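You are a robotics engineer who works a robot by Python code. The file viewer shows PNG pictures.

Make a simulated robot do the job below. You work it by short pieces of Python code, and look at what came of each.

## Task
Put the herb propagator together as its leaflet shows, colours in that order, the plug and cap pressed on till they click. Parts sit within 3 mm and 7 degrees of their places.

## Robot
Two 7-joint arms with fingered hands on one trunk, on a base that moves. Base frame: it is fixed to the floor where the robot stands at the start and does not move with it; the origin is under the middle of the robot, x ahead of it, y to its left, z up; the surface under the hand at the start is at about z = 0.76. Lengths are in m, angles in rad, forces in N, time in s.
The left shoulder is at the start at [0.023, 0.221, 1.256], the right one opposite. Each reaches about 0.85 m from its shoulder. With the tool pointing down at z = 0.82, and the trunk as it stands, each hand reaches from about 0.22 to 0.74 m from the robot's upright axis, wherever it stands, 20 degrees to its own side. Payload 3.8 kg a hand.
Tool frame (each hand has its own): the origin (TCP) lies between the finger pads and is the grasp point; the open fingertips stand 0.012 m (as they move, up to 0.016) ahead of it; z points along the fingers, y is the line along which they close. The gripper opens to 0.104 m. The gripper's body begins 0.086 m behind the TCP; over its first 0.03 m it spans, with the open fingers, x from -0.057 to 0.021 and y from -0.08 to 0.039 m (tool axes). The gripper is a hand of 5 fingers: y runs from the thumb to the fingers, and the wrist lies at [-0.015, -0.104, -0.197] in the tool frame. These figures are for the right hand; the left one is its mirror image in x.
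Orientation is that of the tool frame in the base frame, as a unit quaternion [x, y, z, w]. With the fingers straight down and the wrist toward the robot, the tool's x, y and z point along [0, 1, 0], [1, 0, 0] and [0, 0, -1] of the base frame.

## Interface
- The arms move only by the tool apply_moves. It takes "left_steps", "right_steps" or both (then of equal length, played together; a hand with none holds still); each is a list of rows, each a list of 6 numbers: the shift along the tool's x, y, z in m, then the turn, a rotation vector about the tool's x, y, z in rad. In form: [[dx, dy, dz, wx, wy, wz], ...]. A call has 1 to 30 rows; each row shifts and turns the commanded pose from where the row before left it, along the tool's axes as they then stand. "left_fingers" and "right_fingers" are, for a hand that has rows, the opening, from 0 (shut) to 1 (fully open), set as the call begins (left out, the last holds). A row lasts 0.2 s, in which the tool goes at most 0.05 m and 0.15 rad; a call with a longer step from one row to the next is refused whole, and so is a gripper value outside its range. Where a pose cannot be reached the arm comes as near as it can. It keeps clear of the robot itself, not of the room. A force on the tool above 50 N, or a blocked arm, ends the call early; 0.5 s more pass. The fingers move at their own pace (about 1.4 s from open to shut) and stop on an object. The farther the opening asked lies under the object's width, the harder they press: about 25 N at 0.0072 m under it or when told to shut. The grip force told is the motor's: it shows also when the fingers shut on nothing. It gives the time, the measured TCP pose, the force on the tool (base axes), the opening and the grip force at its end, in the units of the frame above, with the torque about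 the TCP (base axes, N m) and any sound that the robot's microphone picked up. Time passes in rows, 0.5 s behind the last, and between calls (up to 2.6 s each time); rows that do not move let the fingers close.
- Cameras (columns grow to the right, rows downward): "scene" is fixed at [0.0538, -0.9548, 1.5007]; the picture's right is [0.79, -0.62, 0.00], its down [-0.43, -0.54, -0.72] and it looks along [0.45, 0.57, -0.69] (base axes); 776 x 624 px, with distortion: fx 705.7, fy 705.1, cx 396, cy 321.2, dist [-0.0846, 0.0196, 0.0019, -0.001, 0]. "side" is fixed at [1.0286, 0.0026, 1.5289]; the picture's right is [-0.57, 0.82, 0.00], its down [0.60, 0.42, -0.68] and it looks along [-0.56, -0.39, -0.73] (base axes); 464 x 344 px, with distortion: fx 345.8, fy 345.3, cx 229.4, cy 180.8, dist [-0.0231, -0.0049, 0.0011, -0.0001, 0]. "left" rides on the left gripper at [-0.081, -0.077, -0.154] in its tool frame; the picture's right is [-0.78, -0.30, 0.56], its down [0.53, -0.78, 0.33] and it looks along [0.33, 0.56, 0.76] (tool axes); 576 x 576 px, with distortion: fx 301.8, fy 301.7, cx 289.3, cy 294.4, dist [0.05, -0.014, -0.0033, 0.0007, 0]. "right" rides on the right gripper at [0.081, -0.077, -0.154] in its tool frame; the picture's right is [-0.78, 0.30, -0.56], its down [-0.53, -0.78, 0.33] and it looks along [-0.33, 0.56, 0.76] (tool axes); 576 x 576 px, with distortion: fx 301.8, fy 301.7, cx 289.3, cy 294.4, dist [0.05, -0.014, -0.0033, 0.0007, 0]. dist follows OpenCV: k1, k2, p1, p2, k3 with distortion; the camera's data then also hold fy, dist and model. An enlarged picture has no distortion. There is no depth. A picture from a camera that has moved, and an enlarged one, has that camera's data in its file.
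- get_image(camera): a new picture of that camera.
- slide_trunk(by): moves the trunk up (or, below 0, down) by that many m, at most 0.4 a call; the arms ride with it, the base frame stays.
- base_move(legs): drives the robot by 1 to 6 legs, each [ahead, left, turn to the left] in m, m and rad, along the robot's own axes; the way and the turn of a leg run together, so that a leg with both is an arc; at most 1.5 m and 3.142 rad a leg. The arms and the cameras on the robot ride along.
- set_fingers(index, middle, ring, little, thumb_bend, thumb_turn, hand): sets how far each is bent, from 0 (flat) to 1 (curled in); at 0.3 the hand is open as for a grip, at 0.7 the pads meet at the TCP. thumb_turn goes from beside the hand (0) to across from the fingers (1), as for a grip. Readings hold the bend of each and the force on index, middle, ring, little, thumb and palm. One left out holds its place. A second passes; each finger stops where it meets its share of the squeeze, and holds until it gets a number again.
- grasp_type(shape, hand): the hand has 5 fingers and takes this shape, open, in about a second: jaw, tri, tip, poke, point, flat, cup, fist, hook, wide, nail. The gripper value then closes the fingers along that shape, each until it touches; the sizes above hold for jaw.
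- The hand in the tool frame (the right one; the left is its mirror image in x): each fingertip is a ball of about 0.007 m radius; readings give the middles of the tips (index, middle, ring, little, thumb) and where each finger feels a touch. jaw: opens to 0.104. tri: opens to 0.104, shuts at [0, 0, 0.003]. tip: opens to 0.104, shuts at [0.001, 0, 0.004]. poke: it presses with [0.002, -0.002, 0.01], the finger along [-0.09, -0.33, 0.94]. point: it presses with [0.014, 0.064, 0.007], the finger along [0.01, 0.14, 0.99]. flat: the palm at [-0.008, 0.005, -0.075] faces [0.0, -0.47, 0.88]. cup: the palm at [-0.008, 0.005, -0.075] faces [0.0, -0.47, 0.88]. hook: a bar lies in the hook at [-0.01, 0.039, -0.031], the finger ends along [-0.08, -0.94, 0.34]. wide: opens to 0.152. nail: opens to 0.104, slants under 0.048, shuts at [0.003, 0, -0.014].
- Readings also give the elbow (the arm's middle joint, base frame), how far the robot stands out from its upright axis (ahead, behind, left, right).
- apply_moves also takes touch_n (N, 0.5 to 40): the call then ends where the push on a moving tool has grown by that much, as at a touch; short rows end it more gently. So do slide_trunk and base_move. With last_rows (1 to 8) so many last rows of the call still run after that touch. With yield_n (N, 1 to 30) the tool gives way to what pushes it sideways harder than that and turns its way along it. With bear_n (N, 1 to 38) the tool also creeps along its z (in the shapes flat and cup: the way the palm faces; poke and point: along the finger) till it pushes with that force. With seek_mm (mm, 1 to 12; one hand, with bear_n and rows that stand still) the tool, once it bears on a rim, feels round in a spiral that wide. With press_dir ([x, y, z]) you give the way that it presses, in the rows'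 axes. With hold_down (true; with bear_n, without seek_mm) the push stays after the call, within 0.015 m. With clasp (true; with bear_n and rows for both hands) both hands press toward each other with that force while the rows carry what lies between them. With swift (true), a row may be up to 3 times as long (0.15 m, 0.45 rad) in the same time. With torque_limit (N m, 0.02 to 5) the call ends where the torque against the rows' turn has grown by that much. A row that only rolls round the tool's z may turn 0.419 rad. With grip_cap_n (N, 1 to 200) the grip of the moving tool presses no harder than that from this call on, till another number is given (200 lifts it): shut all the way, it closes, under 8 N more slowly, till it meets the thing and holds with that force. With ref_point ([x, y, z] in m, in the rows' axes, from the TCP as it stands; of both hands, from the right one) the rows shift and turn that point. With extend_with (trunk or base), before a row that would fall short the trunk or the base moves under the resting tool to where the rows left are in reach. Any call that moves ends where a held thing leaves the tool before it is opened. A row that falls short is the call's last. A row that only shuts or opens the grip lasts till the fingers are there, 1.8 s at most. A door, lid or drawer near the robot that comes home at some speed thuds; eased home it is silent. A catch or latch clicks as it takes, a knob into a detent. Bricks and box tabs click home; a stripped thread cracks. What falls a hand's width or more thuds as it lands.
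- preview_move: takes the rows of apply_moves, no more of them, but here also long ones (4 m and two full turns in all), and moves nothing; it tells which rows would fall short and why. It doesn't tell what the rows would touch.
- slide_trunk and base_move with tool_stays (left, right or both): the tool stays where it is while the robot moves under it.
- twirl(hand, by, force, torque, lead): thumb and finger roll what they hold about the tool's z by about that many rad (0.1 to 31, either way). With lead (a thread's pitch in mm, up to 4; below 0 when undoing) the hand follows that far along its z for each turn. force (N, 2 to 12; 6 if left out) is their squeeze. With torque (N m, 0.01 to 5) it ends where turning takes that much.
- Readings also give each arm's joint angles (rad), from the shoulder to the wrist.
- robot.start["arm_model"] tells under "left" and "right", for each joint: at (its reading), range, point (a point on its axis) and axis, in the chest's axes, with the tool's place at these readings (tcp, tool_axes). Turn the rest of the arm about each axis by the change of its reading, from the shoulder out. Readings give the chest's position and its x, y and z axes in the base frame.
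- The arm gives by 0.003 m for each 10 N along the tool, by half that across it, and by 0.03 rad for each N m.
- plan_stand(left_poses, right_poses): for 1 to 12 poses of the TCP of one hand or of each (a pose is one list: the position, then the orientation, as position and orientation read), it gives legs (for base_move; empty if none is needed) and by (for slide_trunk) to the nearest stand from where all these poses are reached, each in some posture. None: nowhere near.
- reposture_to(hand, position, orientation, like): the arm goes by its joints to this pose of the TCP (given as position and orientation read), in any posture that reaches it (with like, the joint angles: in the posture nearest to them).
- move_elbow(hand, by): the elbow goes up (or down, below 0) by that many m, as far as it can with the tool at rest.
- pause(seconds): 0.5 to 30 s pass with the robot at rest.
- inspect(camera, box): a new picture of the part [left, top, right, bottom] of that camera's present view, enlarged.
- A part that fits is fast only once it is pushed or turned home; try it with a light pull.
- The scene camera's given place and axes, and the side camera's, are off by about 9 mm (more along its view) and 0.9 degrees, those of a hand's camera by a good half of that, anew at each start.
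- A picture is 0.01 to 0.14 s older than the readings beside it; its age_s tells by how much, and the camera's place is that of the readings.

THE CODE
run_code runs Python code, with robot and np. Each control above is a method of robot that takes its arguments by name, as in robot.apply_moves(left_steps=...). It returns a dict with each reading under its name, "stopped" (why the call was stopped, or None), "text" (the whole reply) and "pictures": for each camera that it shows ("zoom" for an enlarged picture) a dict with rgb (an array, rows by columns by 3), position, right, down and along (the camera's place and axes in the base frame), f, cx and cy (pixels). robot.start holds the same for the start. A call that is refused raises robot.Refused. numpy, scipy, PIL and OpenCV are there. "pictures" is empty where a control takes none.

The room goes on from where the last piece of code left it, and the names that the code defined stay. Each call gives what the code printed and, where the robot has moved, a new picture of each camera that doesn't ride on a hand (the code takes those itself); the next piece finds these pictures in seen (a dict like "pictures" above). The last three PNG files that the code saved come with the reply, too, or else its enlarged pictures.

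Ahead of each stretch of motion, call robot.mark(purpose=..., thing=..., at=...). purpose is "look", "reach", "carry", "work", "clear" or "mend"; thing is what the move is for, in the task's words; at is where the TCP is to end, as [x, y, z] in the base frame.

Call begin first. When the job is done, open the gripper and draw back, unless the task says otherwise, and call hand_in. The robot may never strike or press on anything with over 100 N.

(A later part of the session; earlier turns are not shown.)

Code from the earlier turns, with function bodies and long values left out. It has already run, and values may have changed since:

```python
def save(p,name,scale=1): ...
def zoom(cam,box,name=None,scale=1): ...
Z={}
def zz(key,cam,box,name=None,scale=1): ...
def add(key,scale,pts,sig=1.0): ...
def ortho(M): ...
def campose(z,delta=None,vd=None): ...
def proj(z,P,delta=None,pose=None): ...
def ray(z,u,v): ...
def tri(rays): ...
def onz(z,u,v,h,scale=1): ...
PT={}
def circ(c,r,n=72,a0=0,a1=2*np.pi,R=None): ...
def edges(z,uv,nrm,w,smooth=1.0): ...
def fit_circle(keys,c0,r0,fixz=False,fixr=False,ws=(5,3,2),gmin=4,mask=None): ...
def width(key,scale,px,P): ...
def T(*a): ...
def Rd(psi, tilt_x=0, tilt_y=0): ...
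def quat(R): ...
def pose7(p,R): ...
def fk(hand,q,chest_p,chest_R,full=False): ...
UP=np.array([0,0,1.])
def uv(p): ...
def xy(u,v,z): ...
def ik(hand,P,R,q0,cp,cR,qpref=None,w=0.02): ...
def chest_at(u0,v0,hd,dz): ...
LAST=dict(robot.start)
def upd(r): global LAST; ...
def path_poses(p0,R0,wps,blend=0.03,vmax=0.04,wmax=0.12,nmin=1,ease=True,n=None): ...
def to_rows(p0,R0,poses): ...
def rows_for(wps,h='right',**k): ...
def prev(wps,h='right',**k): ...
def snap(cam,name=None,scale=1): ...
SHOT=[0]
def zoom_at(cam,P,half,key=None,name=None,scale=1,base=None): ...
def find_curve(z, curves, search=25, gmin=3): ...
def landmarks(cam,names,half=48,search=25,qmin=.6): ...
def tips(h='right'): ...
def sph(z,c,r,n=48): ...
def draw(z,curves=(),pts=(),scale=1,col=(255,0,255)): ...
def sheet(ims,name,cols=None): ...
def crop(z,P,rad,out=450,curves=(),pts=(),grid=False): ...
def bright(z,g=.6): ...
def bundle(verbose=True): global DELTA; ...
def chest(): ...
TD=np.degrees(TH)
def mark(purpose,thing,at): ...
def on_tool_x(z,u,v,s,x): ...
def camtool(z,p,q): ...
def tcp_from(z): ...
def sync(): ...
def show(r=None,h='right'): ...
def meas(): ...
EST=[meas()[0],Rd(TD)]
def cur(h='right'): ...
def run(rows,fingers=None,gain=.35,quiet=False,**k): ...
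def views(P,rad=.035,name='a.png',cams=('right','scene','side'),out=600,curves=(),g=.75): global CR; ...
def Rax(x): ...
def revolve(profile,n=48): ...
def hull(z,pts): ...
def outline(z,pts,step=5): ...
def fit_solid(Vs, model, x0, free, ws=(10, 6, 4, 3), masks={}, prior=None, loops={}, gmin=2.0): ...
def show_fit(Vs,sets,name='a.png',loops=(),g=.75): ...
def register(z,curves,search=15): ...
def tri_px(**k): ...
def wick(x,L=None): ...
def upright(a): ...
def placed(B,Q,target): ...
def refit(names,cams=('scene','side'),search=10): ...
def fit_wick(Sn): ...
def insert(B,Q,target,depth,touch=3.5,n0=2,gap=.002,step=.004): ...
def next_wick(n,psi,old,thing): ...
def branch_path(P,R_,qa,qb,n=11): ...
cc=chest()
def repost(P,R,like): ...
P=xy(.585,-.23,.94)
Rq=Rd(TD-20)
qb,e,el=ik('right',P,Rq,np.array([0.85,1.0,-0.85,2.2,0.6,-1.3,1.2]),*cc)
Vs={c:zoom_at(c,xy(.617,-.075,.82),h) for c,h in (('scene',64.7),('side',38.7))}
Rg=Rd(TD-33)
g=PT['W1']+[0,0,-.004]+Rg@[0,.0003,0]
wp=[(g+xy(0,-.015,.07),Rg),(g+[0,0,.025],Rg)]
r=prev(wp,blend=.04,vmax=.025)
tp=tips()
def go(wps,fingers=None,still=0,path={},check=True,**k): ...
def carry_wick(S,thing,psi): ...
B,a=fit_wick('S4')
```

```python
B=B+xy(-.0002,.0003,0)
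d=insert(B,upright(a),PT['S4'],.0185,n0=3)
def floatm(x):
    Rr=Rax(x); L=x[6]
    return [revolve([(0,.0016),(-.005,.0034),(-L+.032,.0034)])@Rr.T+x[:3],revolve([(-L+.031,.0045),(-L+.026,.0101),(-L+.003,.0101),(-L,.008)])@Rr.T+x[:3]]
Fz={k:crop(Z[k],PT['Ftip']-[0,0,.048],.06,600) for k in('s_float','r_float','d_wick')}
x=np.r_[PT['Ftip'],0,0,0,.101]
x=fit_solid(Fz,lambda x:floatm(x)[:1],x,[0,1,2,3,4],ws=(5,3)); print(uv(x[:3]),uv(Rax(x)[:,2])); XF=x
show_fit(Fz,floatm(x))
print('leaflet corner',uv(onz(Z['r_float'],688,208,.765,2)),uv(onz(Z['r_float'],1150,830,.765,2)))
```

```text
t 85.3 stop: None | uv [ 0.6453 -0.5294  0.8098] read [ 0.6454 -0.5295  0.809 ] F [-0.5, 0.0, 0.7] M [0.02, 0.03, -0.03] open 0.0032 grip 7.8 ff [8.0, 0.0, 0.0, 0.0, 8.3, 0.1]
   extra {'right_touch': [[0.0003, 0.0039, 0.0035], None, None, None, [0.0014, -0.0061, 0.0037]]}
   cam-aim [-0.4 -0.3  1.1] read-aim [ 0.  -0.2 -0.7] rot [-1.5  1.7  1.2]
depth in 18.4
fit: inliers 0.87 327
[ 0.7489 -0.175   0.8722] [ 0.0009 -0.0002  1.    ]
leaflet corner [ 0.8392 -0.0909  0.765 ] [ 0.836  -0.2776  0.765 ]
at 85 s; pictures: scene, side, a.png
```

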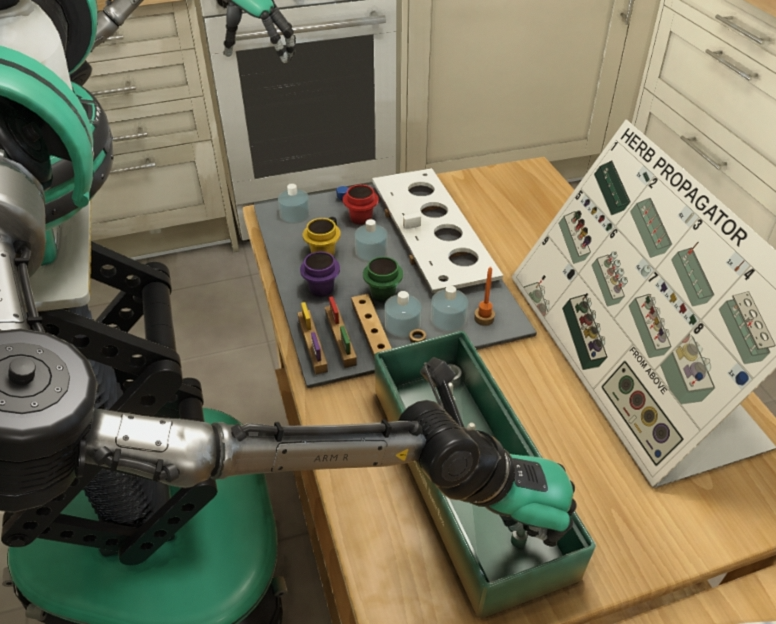

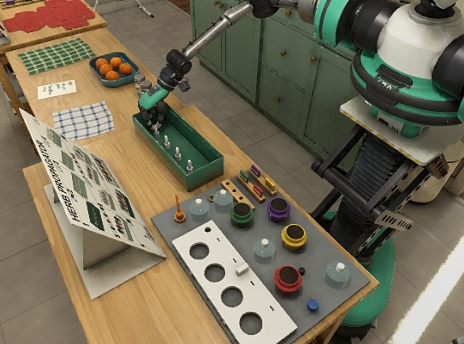

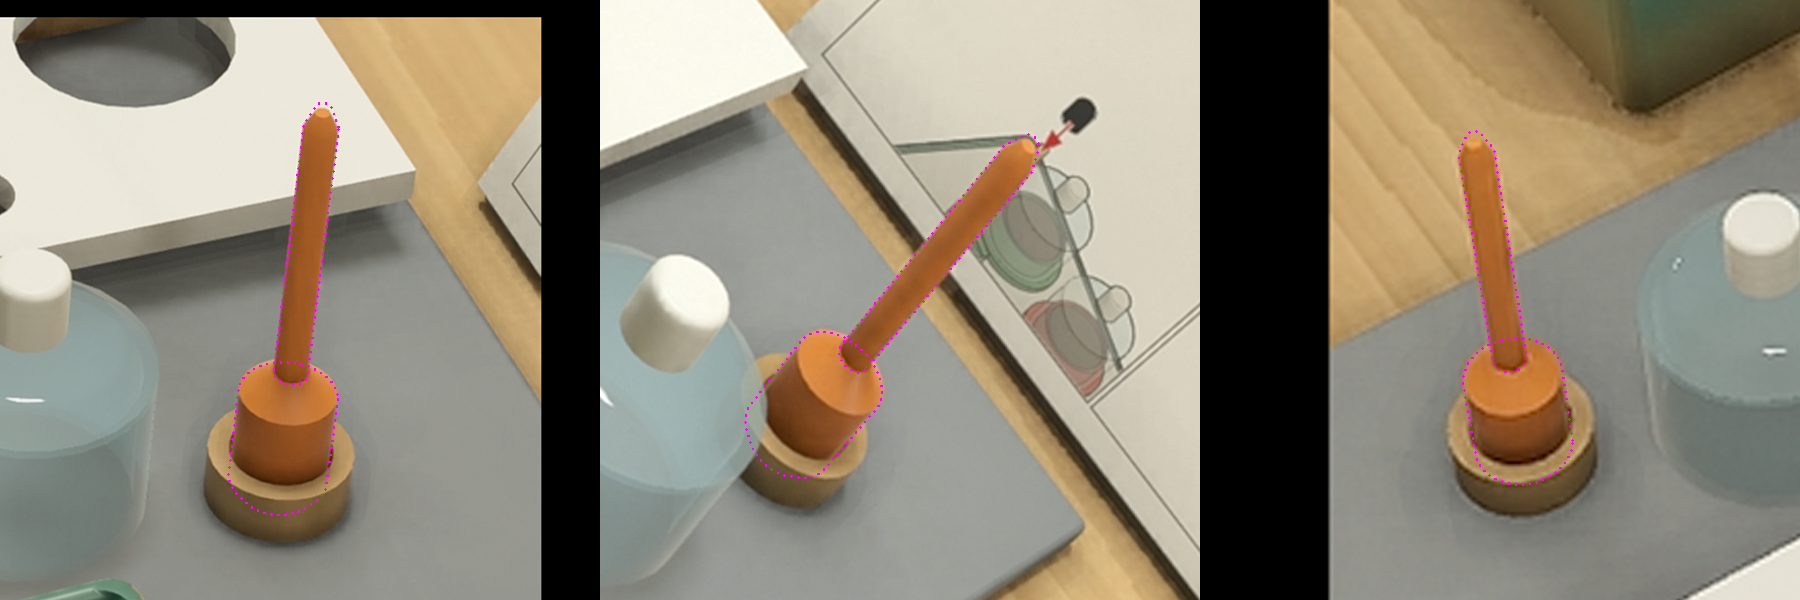

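```python
p,R=cur(); mark('clear','fourth wick',p+[0,0,.06])
go([],fingers=.16,still=1,quiet=True)
Rg=Rd(TD); g=np.r_[XF[:2],.861]+Rg@[-.0003,.0005,0]
mark('reach','float',g)
go([(np.r_[p[:2],.895],R),(np.r_[g[:2],.93],Rg),(g,Rg)],path=dict(blend=.035,vmax=.032))
tp=tips(); views(g+[0,0,-.005],.03,curves=[circ(XF[:3]-[0,0,.001],.0017)]+[circ(tp[i],.0003) for i in(0,4)]);
zoom('scene',[400,340,580,570],'b.png');
```

```text
t 91.0 stop: None | uv [ 0.7491 -0.1751  0.861 ] read [ 0.749  -0.175   0.8604] F [-0.4, -0.3, 0.4] M [0.0, 0.0, 0.0] open 0.0176 grip 0.1 ff [0.0, 0.0, 0.1, 0.1, 0.1, 0.0]
   cam-aim [-1.2  0.9  0.5] read-aim [-0.4  0.4 -0.6] rot [-2.3  0.  -1.7]
   q [0.969, 0.658, -0.951, 1.625, 0.578, -1.241, 0.792]
at 91 s; pictures: scene, side, a.png, b.png
```

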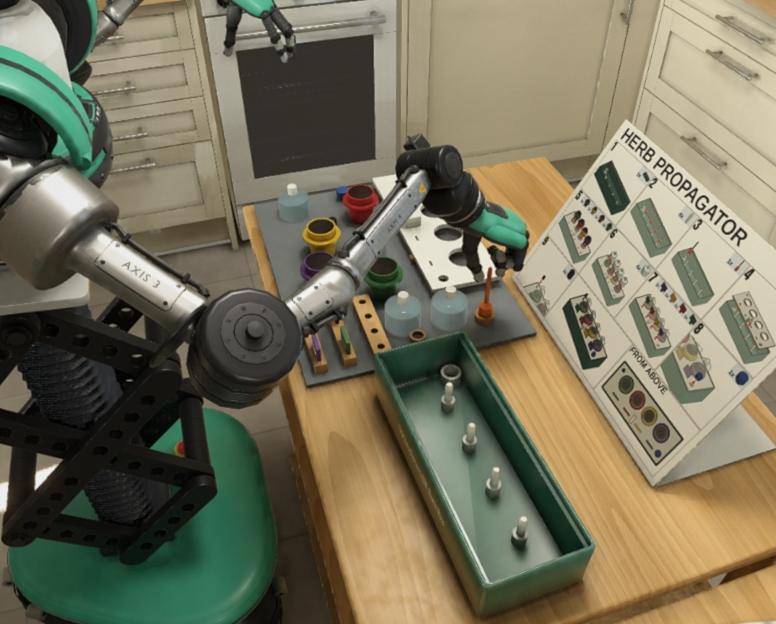

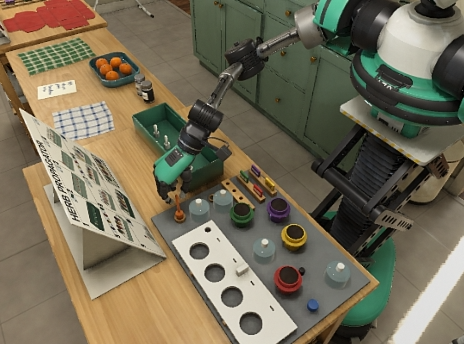

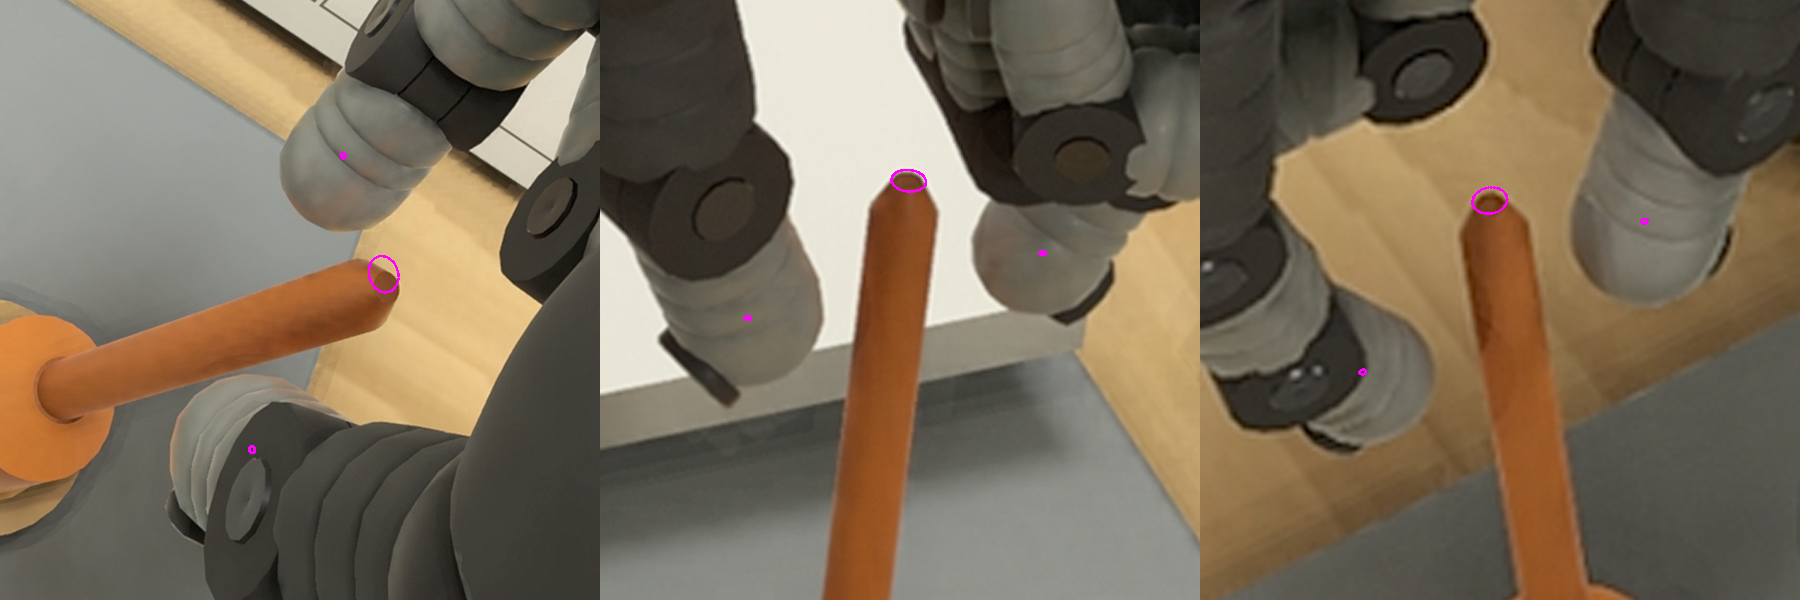

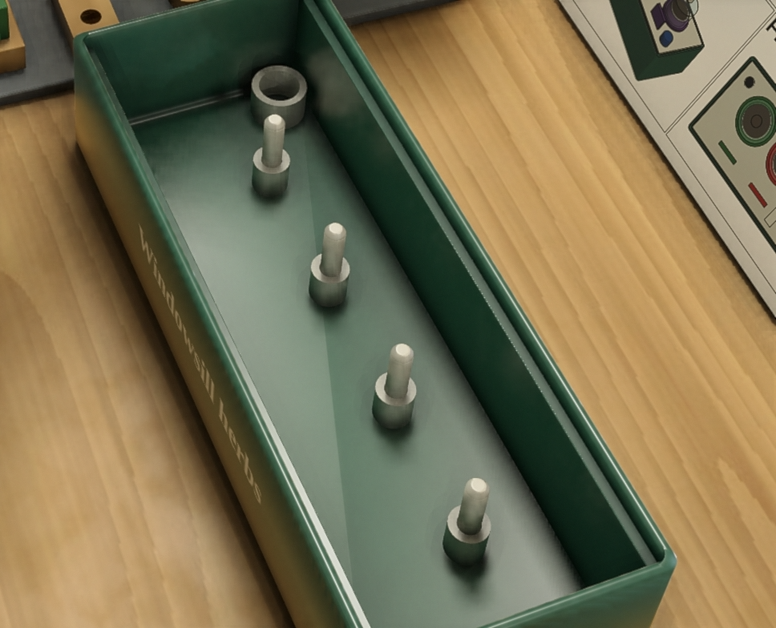

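```python
go([],fingers=0,still=1,grip_cap_n=8)
assert LAST['right_finger forces'][0]>4 and LAST['right_finger forces'][4]>4
p,R=cur(); S=PT['SF']; Rp=Rd(TD-3)
mark('carry','float into its socket',S+[0,0,.073])
go([(p+[0,0,.03],R),(np.r_[p[:2],.965],R),(np.r_[S[:2],.965],Rp),(S+[0,0,.102],Rp)],path=dict(blend=.03,vmax=.026))
p,R=cur(); views(p+[0,0,-.055],.07,name='a.png',out=640,curves=[circ(S,.0141)]);
```

```text
t 92.5 stop: None | uv [ 0.7491 -0.1751  0.861 ] read [ 0.749  -0.1753  0.8606] F [-0.1, -0.4, 0.6] M [-0.02, 0.03, 0.01] open 0.0037 grip 8.2 ff [6.6, 0.0, 0.0, 0.1, 6.7, 0.1]
   extra {'left_mean force': [0.02, -0.1, -0.08], 'right_mean force': [-0.08, -0.15, 0.1], 'right_touch': [[0.0002, 0.0047, 0.0043], None, None, None, [-0.0006, -0.0015, 0.0038]]}
   cam-aim [-0.9  0.4  0.8] read-aim [-0.1 -0.2 -0.4] rot [-2.1 -1.6 -1.9]
t 95.8 stop: None | uv [ 0.6571 -0.2735  0.8865] read [ 0.6579 -0.2744  0.8856] F [-0.6, 0.1, -1.0] M [-0.01, -0.01, 0.01] open 0.0041 grip 8.2 ff [7.1, 0.0, 0.0, 0.1, 6.9, 0.0]
   extra {'right_touch': [[-0.0007, 0.0048, 0.0041], None, None, None, [-0.0009, -0.0008, 0.0027]]}
   cam-aim [ 0.1 -1.3  2.4] read-aim [ 0.9 -1.3 -0.5] rot [-0.   0.6  1.2]
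   q [0.766, 1.129, -0.806, 2.044, 0.731, -1.201, 0.885]
at 96 s; pictures: scene, side, a.png
```

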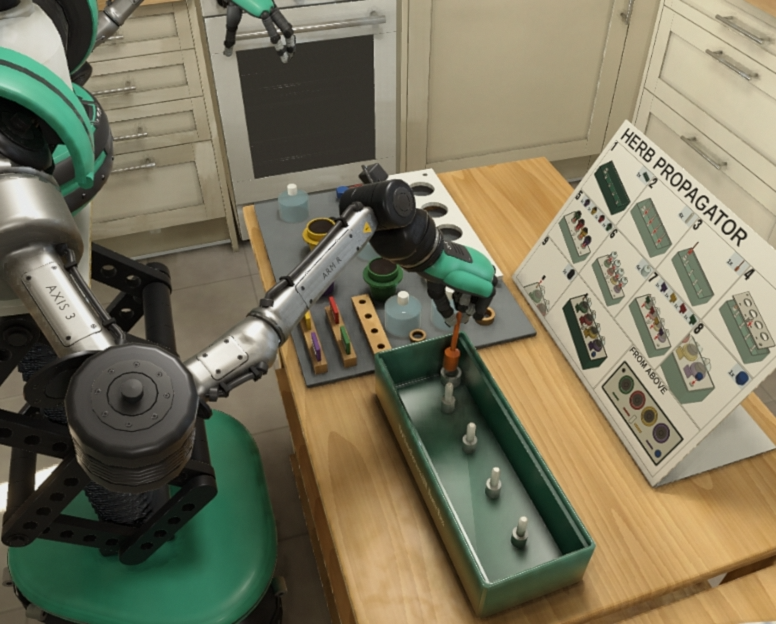

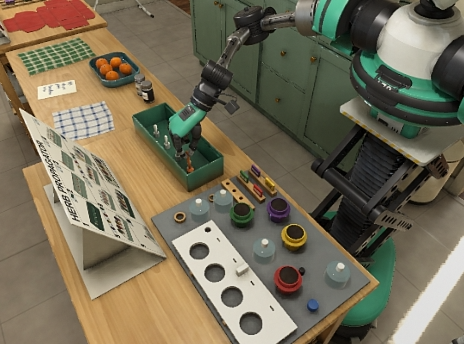

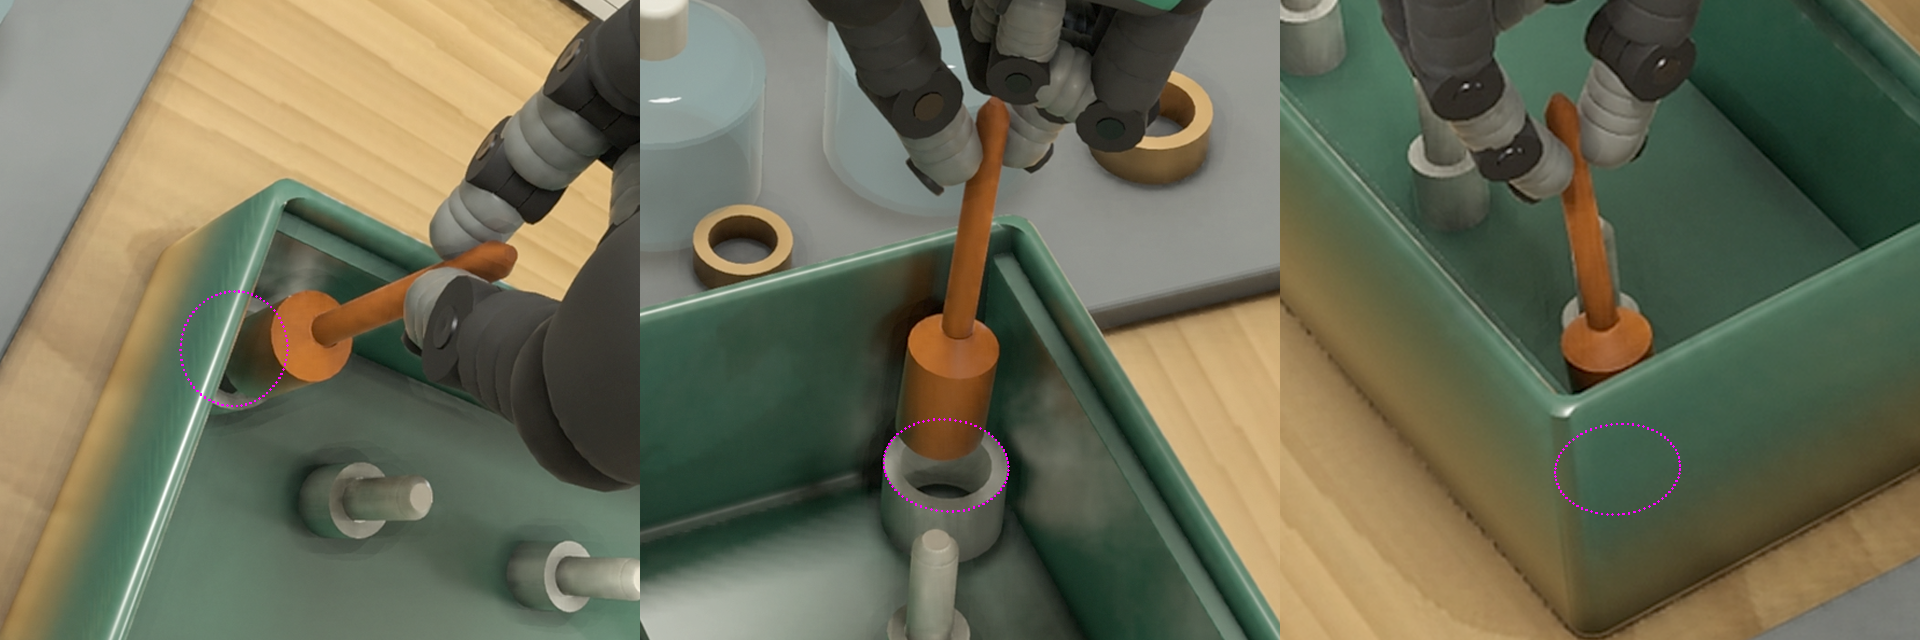

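```python
register(CR['right'],[circ(PT['S1'],.00904),circ(PT['S2'],.00904)],12)
register(CR['scene'],[circ(PT['SF'],.0141)],5)
top=tri_px(right=(511,256),scene=(358,101),side=(280,97)); sh_=tri_px(right=(311,336),scene=(313,346),side=(327,338)); print(uv(top),uv(sh_),np.linalg.norm(top-sh_))
def floatm(x):
    Rr=Rax(x); L=x[6]; s=x[7]
    return [revolve([(0,.0014),(-.005,.0034),(-s+.005,.0034)])@Rr.T+x[:3],revolve([(-s,.0101),(-L+.004,.0101),(-L,.0075)])@Rr.T+x[:3]]
lp=lambda x:[circ([0,0,-x[7]],.0101)@Rax(x).T+x[:3]]
a=(top-sh_)/np.linalg.norm(top-sh_); x0=np.r_[top,-a[1],a[0],0,.101,np.linalg.norm(top-sh_)]
masks=dict(right=lambda u,j:(u[:,0]>340)&((u[:,0]<400)|(u[:,0]>490)) if j==0 else u[:,0]>9999,scene=lambda u,j:((u[:,1]>190)|(u[:,1]<125))&(u[:,1]<312) if j==0 else u[:,1]>350,side=lambda u,j:((u[:,1]>205)|(u[:,1]<125))&(u[:,1]<305) if j==0 else u[:,1]>9999)
x=fit_solid(CR,floatm,x0,[0,1,2,3,4,6,7],ws=(5,3,2),masks=masks,loops=dict(right=lp,scene=lp,side=lp))
a=Rax(x)[:,2]; B=x[:3]-a*x[6]; print(x,'axis',uv(a),'bottom-socket',uv(B-PT['SF'])*1000)
show_fit(CR,floatm(x),loops=lp(x))
```

```text
register right [5.6 3.4] 0.78
register scene [-0.3 -0.8] 0.65
[ 0.6603 -0.2757  0.8972] [ 0.6555 -0.2744  0.8241] 0.07327365636848258
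fit: inliers 0.91 388
[ 0.5222 -0.4892  0.898   0.034   0.0544  0.      0.1031  0.0739] axis [ 0.0628 -0.0128  0.9979] bottom-socket [-2.9507 -0.9499 11.0021]
at 96 s; pictures: a.png
```

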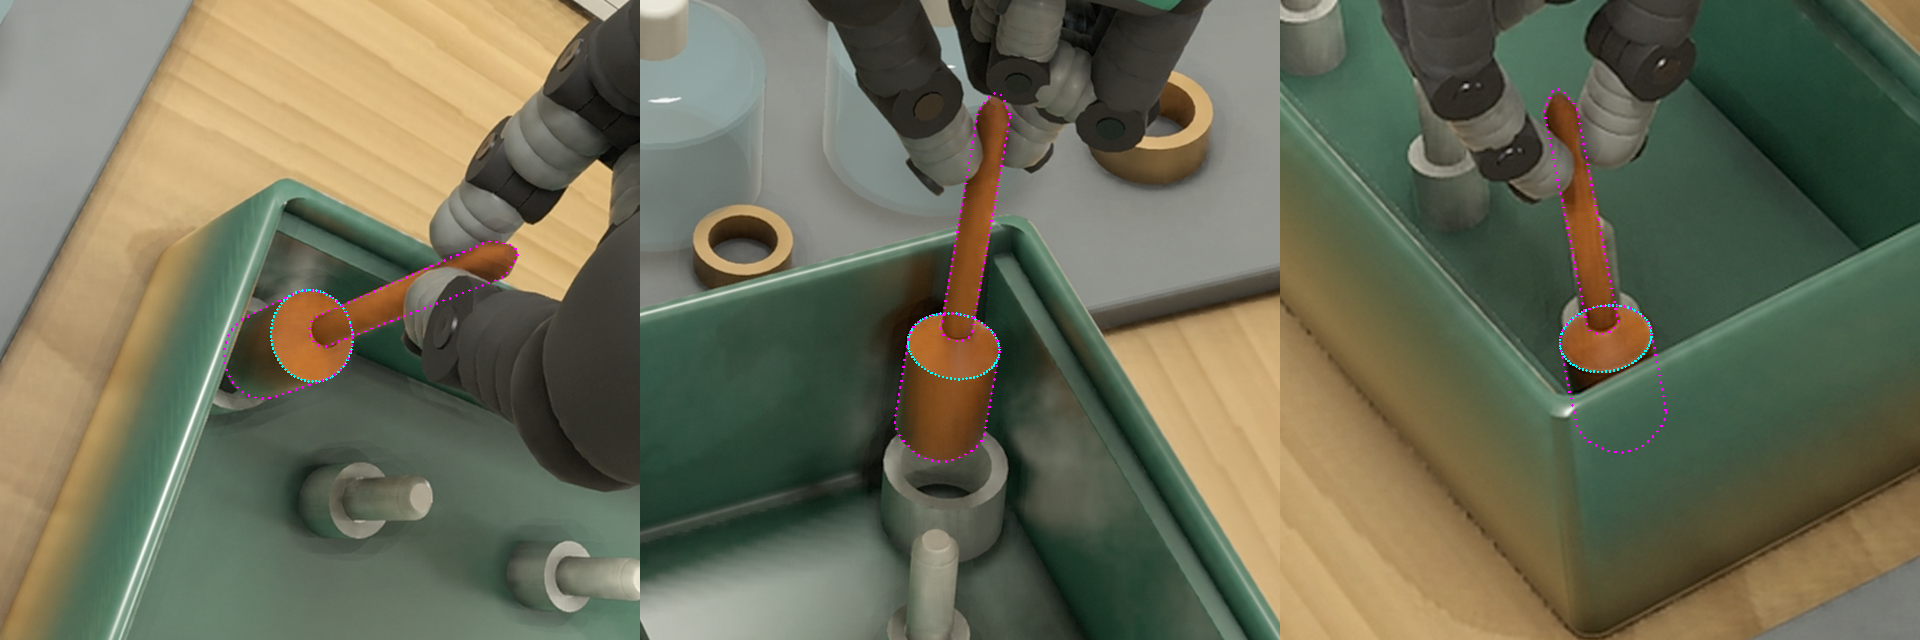

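```python
d=insert(B,upright(a),PT['SF'],.019,n0=3,touch=3)
p,R=cur(); views(p+[0,0,-.05],.07,name='a.png',out=640,curves=[circ(S,.0141)]);
```

```text
t 98.1 stop: None | uv [ 0.6544 -0.2713  0.8561] read [ 0.655  -0.2708  0.8544] F [0.3, -0.3, 2.3] M [0.0, 0.02, 0.0] open 0.0033 grip 8.4 ff [7.1, 0.1, 0.1, 0.0, 6.9, 0.1]
   extra {'right_touch': [[0.0009, 0.0047, 0.0035], None, None, None, [-0.0007, -0.0026, 0.0025]]}
   cam-aim [0.  0.1 0.2] read-aim [ 0.7  0.7 -2.1] rot [-0.6 -1.8 -0.1]
depth in 19.3
at 98 s; pictures: scene, side, a.png
```

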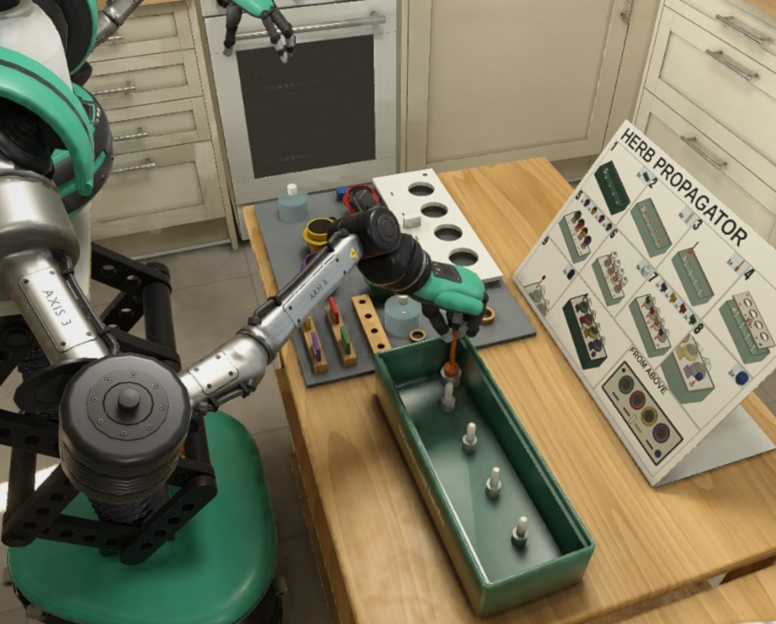

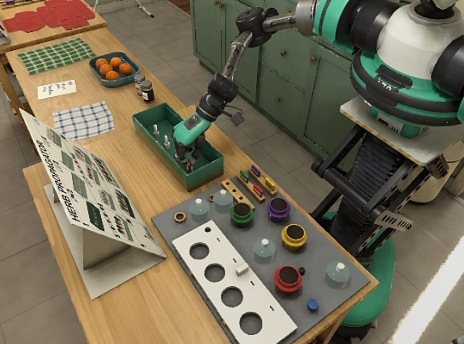

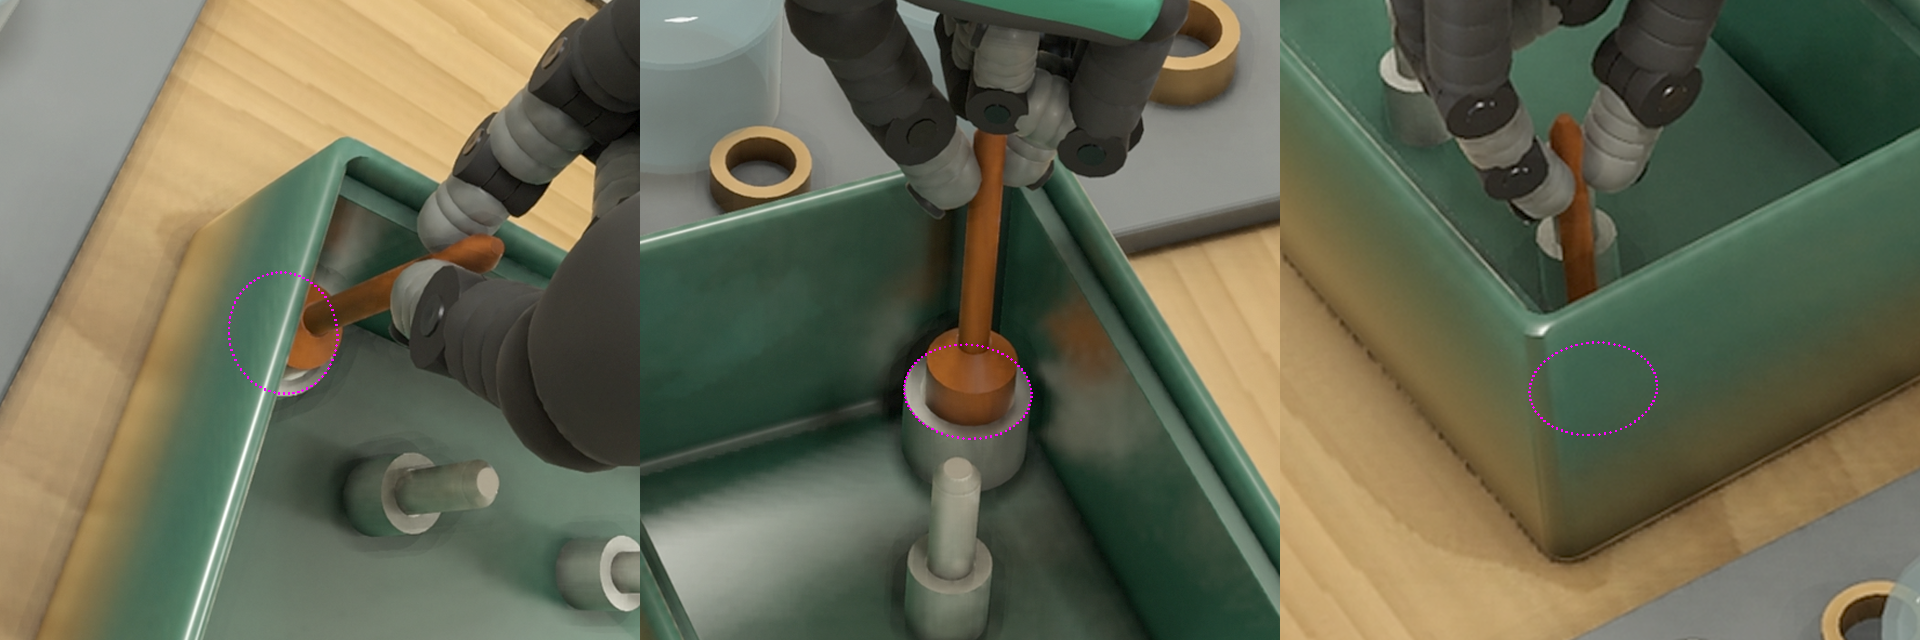

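```python
LCs=np.array([PT[f'LC{i}'] for i in (1,2,3,4)]); LO=LCs.mean(0)
lv=(LCs[2]+LCs[3]-LCs[0]-LCs[1]); lv[2]=0; lv/=np.linalg.norm(lv); LR=np.c_[np.cross(lv,UP),lv,UP]
print('lid centre',uv(LO),'heading',np.degrees(np.arctan2(LR[1,0],LR[0,0])))
LID={n:LR.T@(PT[n]-LO) for n in ['LC1','LC2','LC3','LC4','phole','rhole','hole1','hole2','slot1','slot2','slot3','slot4']}
for n,v_ in LID.items(): print(n,(v_*1000).round(2))
def rbox(c,h,r,R=np.eye(3)):
    s=np.array([[a,b,c_] for a in(-1,1) for b in(-1,1) for c_ in(-1,1)])*(np.array(h)-r)
    d=np.array([[a,b,c_] for a in(-1,-.5,0,.5,1) for b in(-1,-.5,0,.5,1) for c_ in(-1,-.5,0,.5,1) if max(abs(a),abs(b),abs(c_))==1]); d=d/np.linalg.norm(d,axis=1)[:,None]*r
    return (s[:,None]+d[None]).reshape(-1,3)@R.T+c
hm=lambda x:[rbox(LO+LR@[x[0],x[1],x[4]/2],[x[2],x[3],x[4]/2],.002,LR)]
h0=T(('s_far',1.5,822,510),('l_far',2,898,145),('d_far',2.5,185,318)); print(LR.T@(h0-LO))
Hz={k:crop(Z[k],h0-[0,0,.01],.03,450) for k in('s_far','l_far','d_far','r_lid')}
h=LR.T@(h0-LO); xh=fit_solid(Hz,hm,[h[0],h[1],.016,.006,h[2]],[0,1,2,3,4],ws=(5,3),gmin=1.5); print(xh)
show_fit(Hz,hm(xh),g=1.6)
# tank frame from the sockets
tv=PT['S1']-PT['S4']; tv[2]=0; tv/=np.linalg.norm(tv); TR=np.c_[np.cross(tv,UP),tv,UP]
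SC=np.mean([PT[f'S{i}'] for i in(1,2,3,4)],0); TO=SC-TR[:,0]*(LID['hole1'][0]+LID['hole2'][0])/2; TO[2]=0
print('tank centre',uv(TO),'SF',TR.T@(PT['SF']-TO),'S1',TR.T@(PT['S1']-TO))
for n,a_ in dict(ledge=(('s_tank1',1.5,838,119),('r_tank',2,583,128)),c1=(('s_tank1',1.5,872,68),('r_tank',2,604,94),('d_tank',2.5,644,693)),c2=(('s_tank1',1.5,102,265),('r_tank',2,221,392),('d_tank',2.5,952,536)),c3=(('s_tank3',1.5,185,615),('d_tank',2.5,453,70)),c4=(('s_tank3',1.5,1055,295),('d_tank',2.5,170,181))).items(): print(n,TR.T@(T(*a_)-TO))
print('lid underside',T(('s_float',1.5,379,350),('r_float',2,316,413))[2]-LO[2])
```

```text
lid centre [0.747  0.0554 0.792 ] heading -20.55606799956948
LC1 [ -58.99 -166.48   -0.08]
LC2 [  58.99 -166.49   -0.02]
LC3 [-58.98 166.38   0.08]
LC4 [ 58.98 166.59   0.02]
phole [ -33.95 -146.14   -0.01]
rhole [ 39.03 149.13  -0.02]
hole1 [ 16.06 105.33  -0.07]
hole2 [16.08 35.23 -0.05]
slot1 [-40.1  105.3    0.06]
slot2 [-40.    35.27   0.07]
slot3 [-39.87 -34.96   0.08]
slot4 [ -40.   -105.16    0.08]
[-0.0367  0.0001  0.0209]
fit: inliers 0.8 359
[-0.037   0.      0.0151  0.006   0.022 ]
tank centre [ 0.6241 -0.4237  0.    ] SF [0.0391 0.1491 0.7841] S1 [0.0161 0.1051 0.7841]
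ledge [0.0552 0.1665 0.8288]
c1 [0.0608 0.1691 0.8352]
c2 [-0.0614  0.1692  0.8361]
c3 [-0.0615 -0.1691  0.8345]
c4 [ 0.0621 -0.1684  0.8348]
lid underside -0.0068226365340752215
at 98 s; pictures: a.png
```

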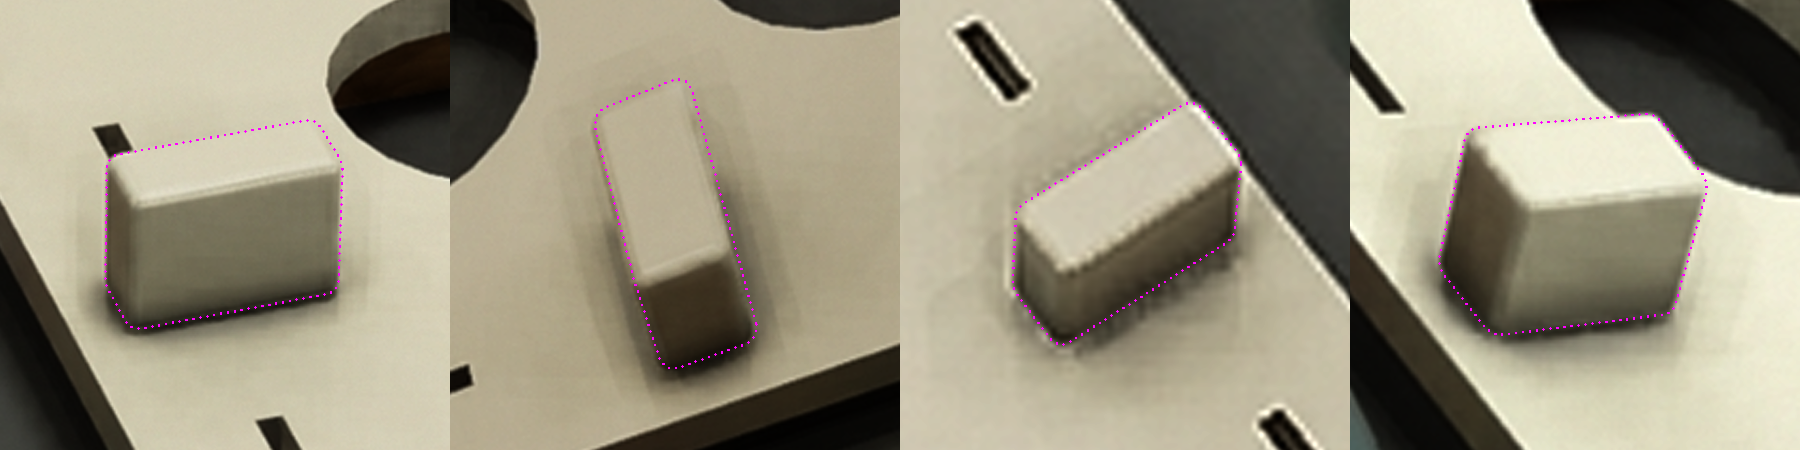

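```python
def go(wps,fingers=None,still=0,path={},check=True,lead=0,**k):
    rows=rows_for(wps,'right',**path) if wps else []
    if check and len(rows)>4:
        t=robot.preview_move(right_steps=rows)['text']
        if 'every row is in reach' not in t: raise RuntimeError(t)
    r=run([[0.]*6]*lead+rows+[[0.]*6]*still,fingers,**k)
    if len(rows)>4 and not k.get('quiet'): print('   q',r['right_joint angles'])
    return r
LH=np.degrees(np.arctan2(LR[1,0],LR[0,0]))
p,R=cur(); Rg=Rd(LH); g=LO+LR@[-.037,0,.016]+Rg@[-.0002,.0005,0]
mark('reach','lid, by its handle',g)
go([(p+[0,0,.055],R),(np.r_[g[:2],.90],Rg),(g,Rg)],fingers=.40,lead=1,path=dict(blend=.035,vmax=.03))
tp=tips(); views(g+[0,0,-.002],.04,curves=[circ(tp[i],.0003) for i in(0,4)]+[outline_pts for outline_pts in [LO+np.array([[-.037+a_*.015,b_*.006,.022] for a_ in np.linspace(-1,1,15) for b_ in(-1,1)])@LR.T]],g=1);
zoom_at('scene',PT['SF']+[0,0,.04],64.7,name='b.png');
```

```text
t 103.6 stop: None | uv [0.7105 0.0552 0.8078] read [0.7111 0.0555 0.8062] F [0.0, 0.1, -0.6] M [-0.02, -0.02, 0.01] open 0.0421 grip 0.1 ff [0.0, 0.1, 0.1, 0.1, 0.1, 0.0]
   cam-aim [-0.6 -0.2  1. ] read-aim [ 0.6  0.3 -1.8] rot [-3.8  1.6  1.2]
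   q [1.004, 0.098, -1.183, 1.323, 0.272, -1.337, 1.101]
at 104 s; pictures: scene, side, a.png, b.png
```

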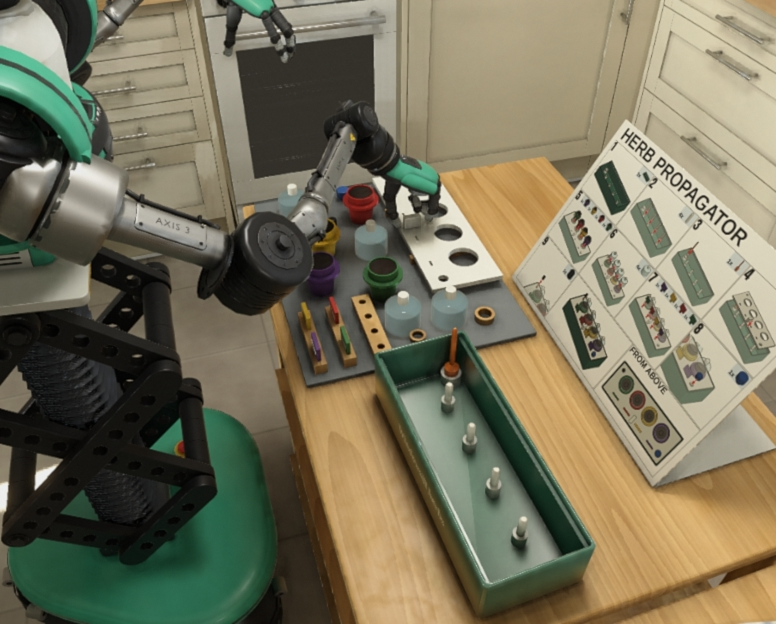

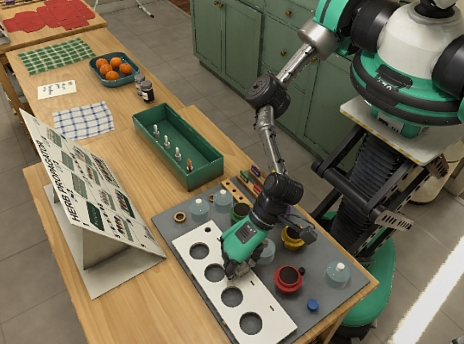

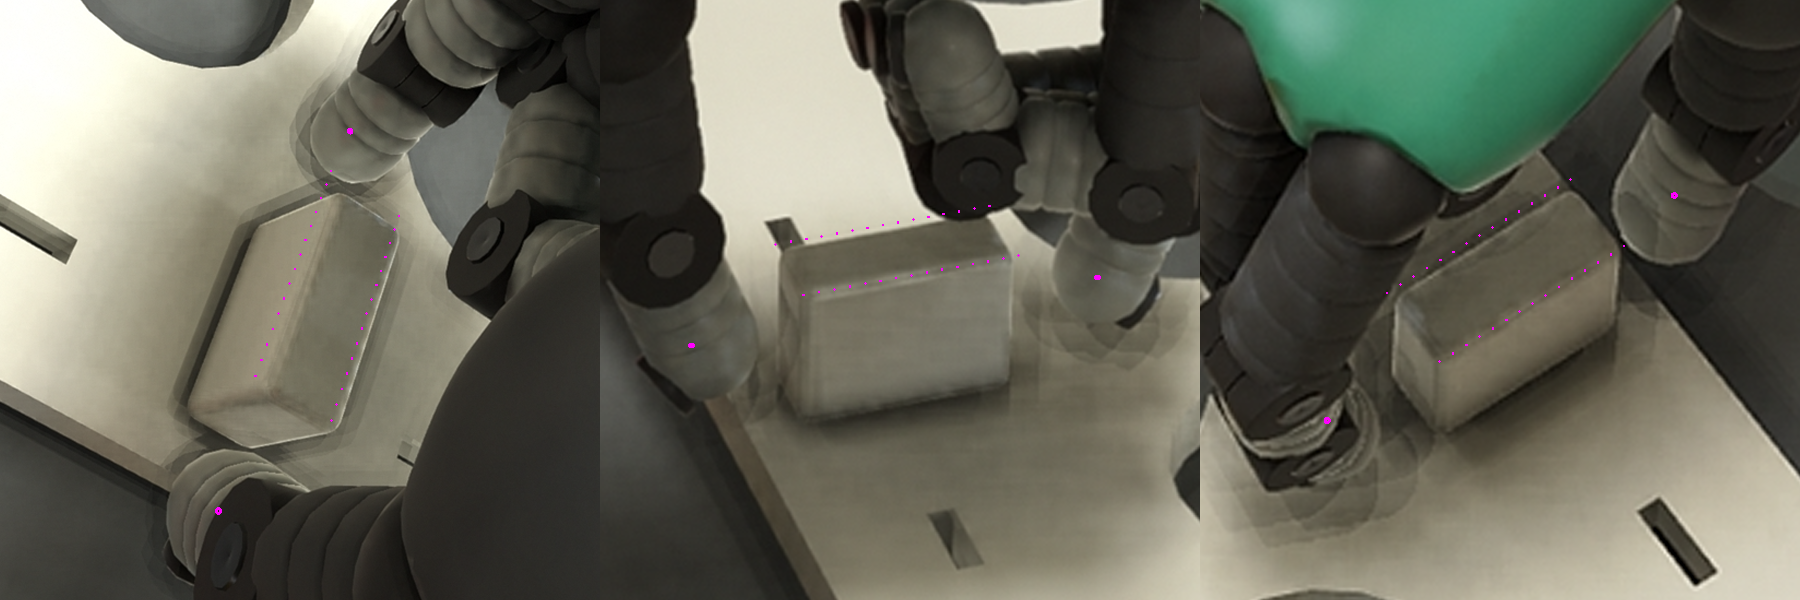

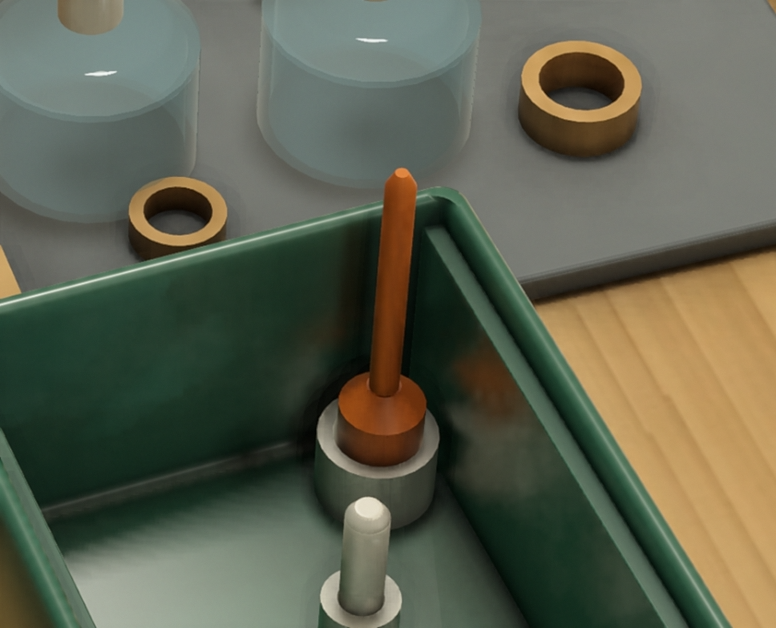

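```python
p,R=cur()
go([(p+xy(-.0008,-.001,0),R)],fingers=0,still=5,grip_cap_n=22,path=dict(n=1))
assert LAST['right_finger forces'][0]>10 and LAST['right_finger forces'][4]>10
p,R=cur(); GP=(p.copy(),R.copy())
tgt=TO+TR@[-.037,0,0]; tgt[2]=.852
mark('carry','lid onto the tank',tgt)
go([(p+[0,0,.05],R)],path=dict(vmax=.014))
zoom('scene',[350,130,540,310],'a.png',1.3); snap('left','b.png',1.3); zoom('side',[150,190,330,344],'c.png',2);
```

```text
t 105.3 stop: None | uv [0.71   0.0544 0.8077] read [0.7105 0.0543 0.806 ] F [-0.2, 0.8, 0.2] M [0.03, -0.05, 0.08] open 0.0244 grip 21.9 ff [23.5, 0.0, 0.1, 0.1, 23.5, 0.0]
   extra {'left_mean force': [-0.04, -0.26, -0.32], 'right_mean force': [-0.12, 0.07, 0.07], 'right_touch': [[0.0044, 0.0143, 0.0036], None, None, None, [-0.0081, -0.0138, 0.0016]]}
   cam-aim [1.2 0.6 1. ] read-aim [ 0.8  0.1 -1.8] rot [-1.3 -1.3  2.5]
t 107.0 stop: None | uv [0.7103 0.0546 0.8579] read [0.7103 0.0545 0.8574] F [0.3, -0.1, -1.9] M [0.04, 0.0, 0.0] open 0.0223 grip 22.0 ff [20.4, 0.1, 0.0, 0.1, 20.5, 0.0]
   extra {'right_touch': [[0.0001, 0.015, 0.004], None, None, None, [0.0036, -0.0155, 0.0027]]}
   cam-aim [1.4 1.2 1.6] read-aim [ 0.3  0.1 -0.3] rot [-1.5  1.7  1.2]
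   q [1.068, 0.113, -1.147, 1.415, 0.332, -1.45, 1.079]
at 107 s; pictures: scene, side, a.png, b.png, c.png
```

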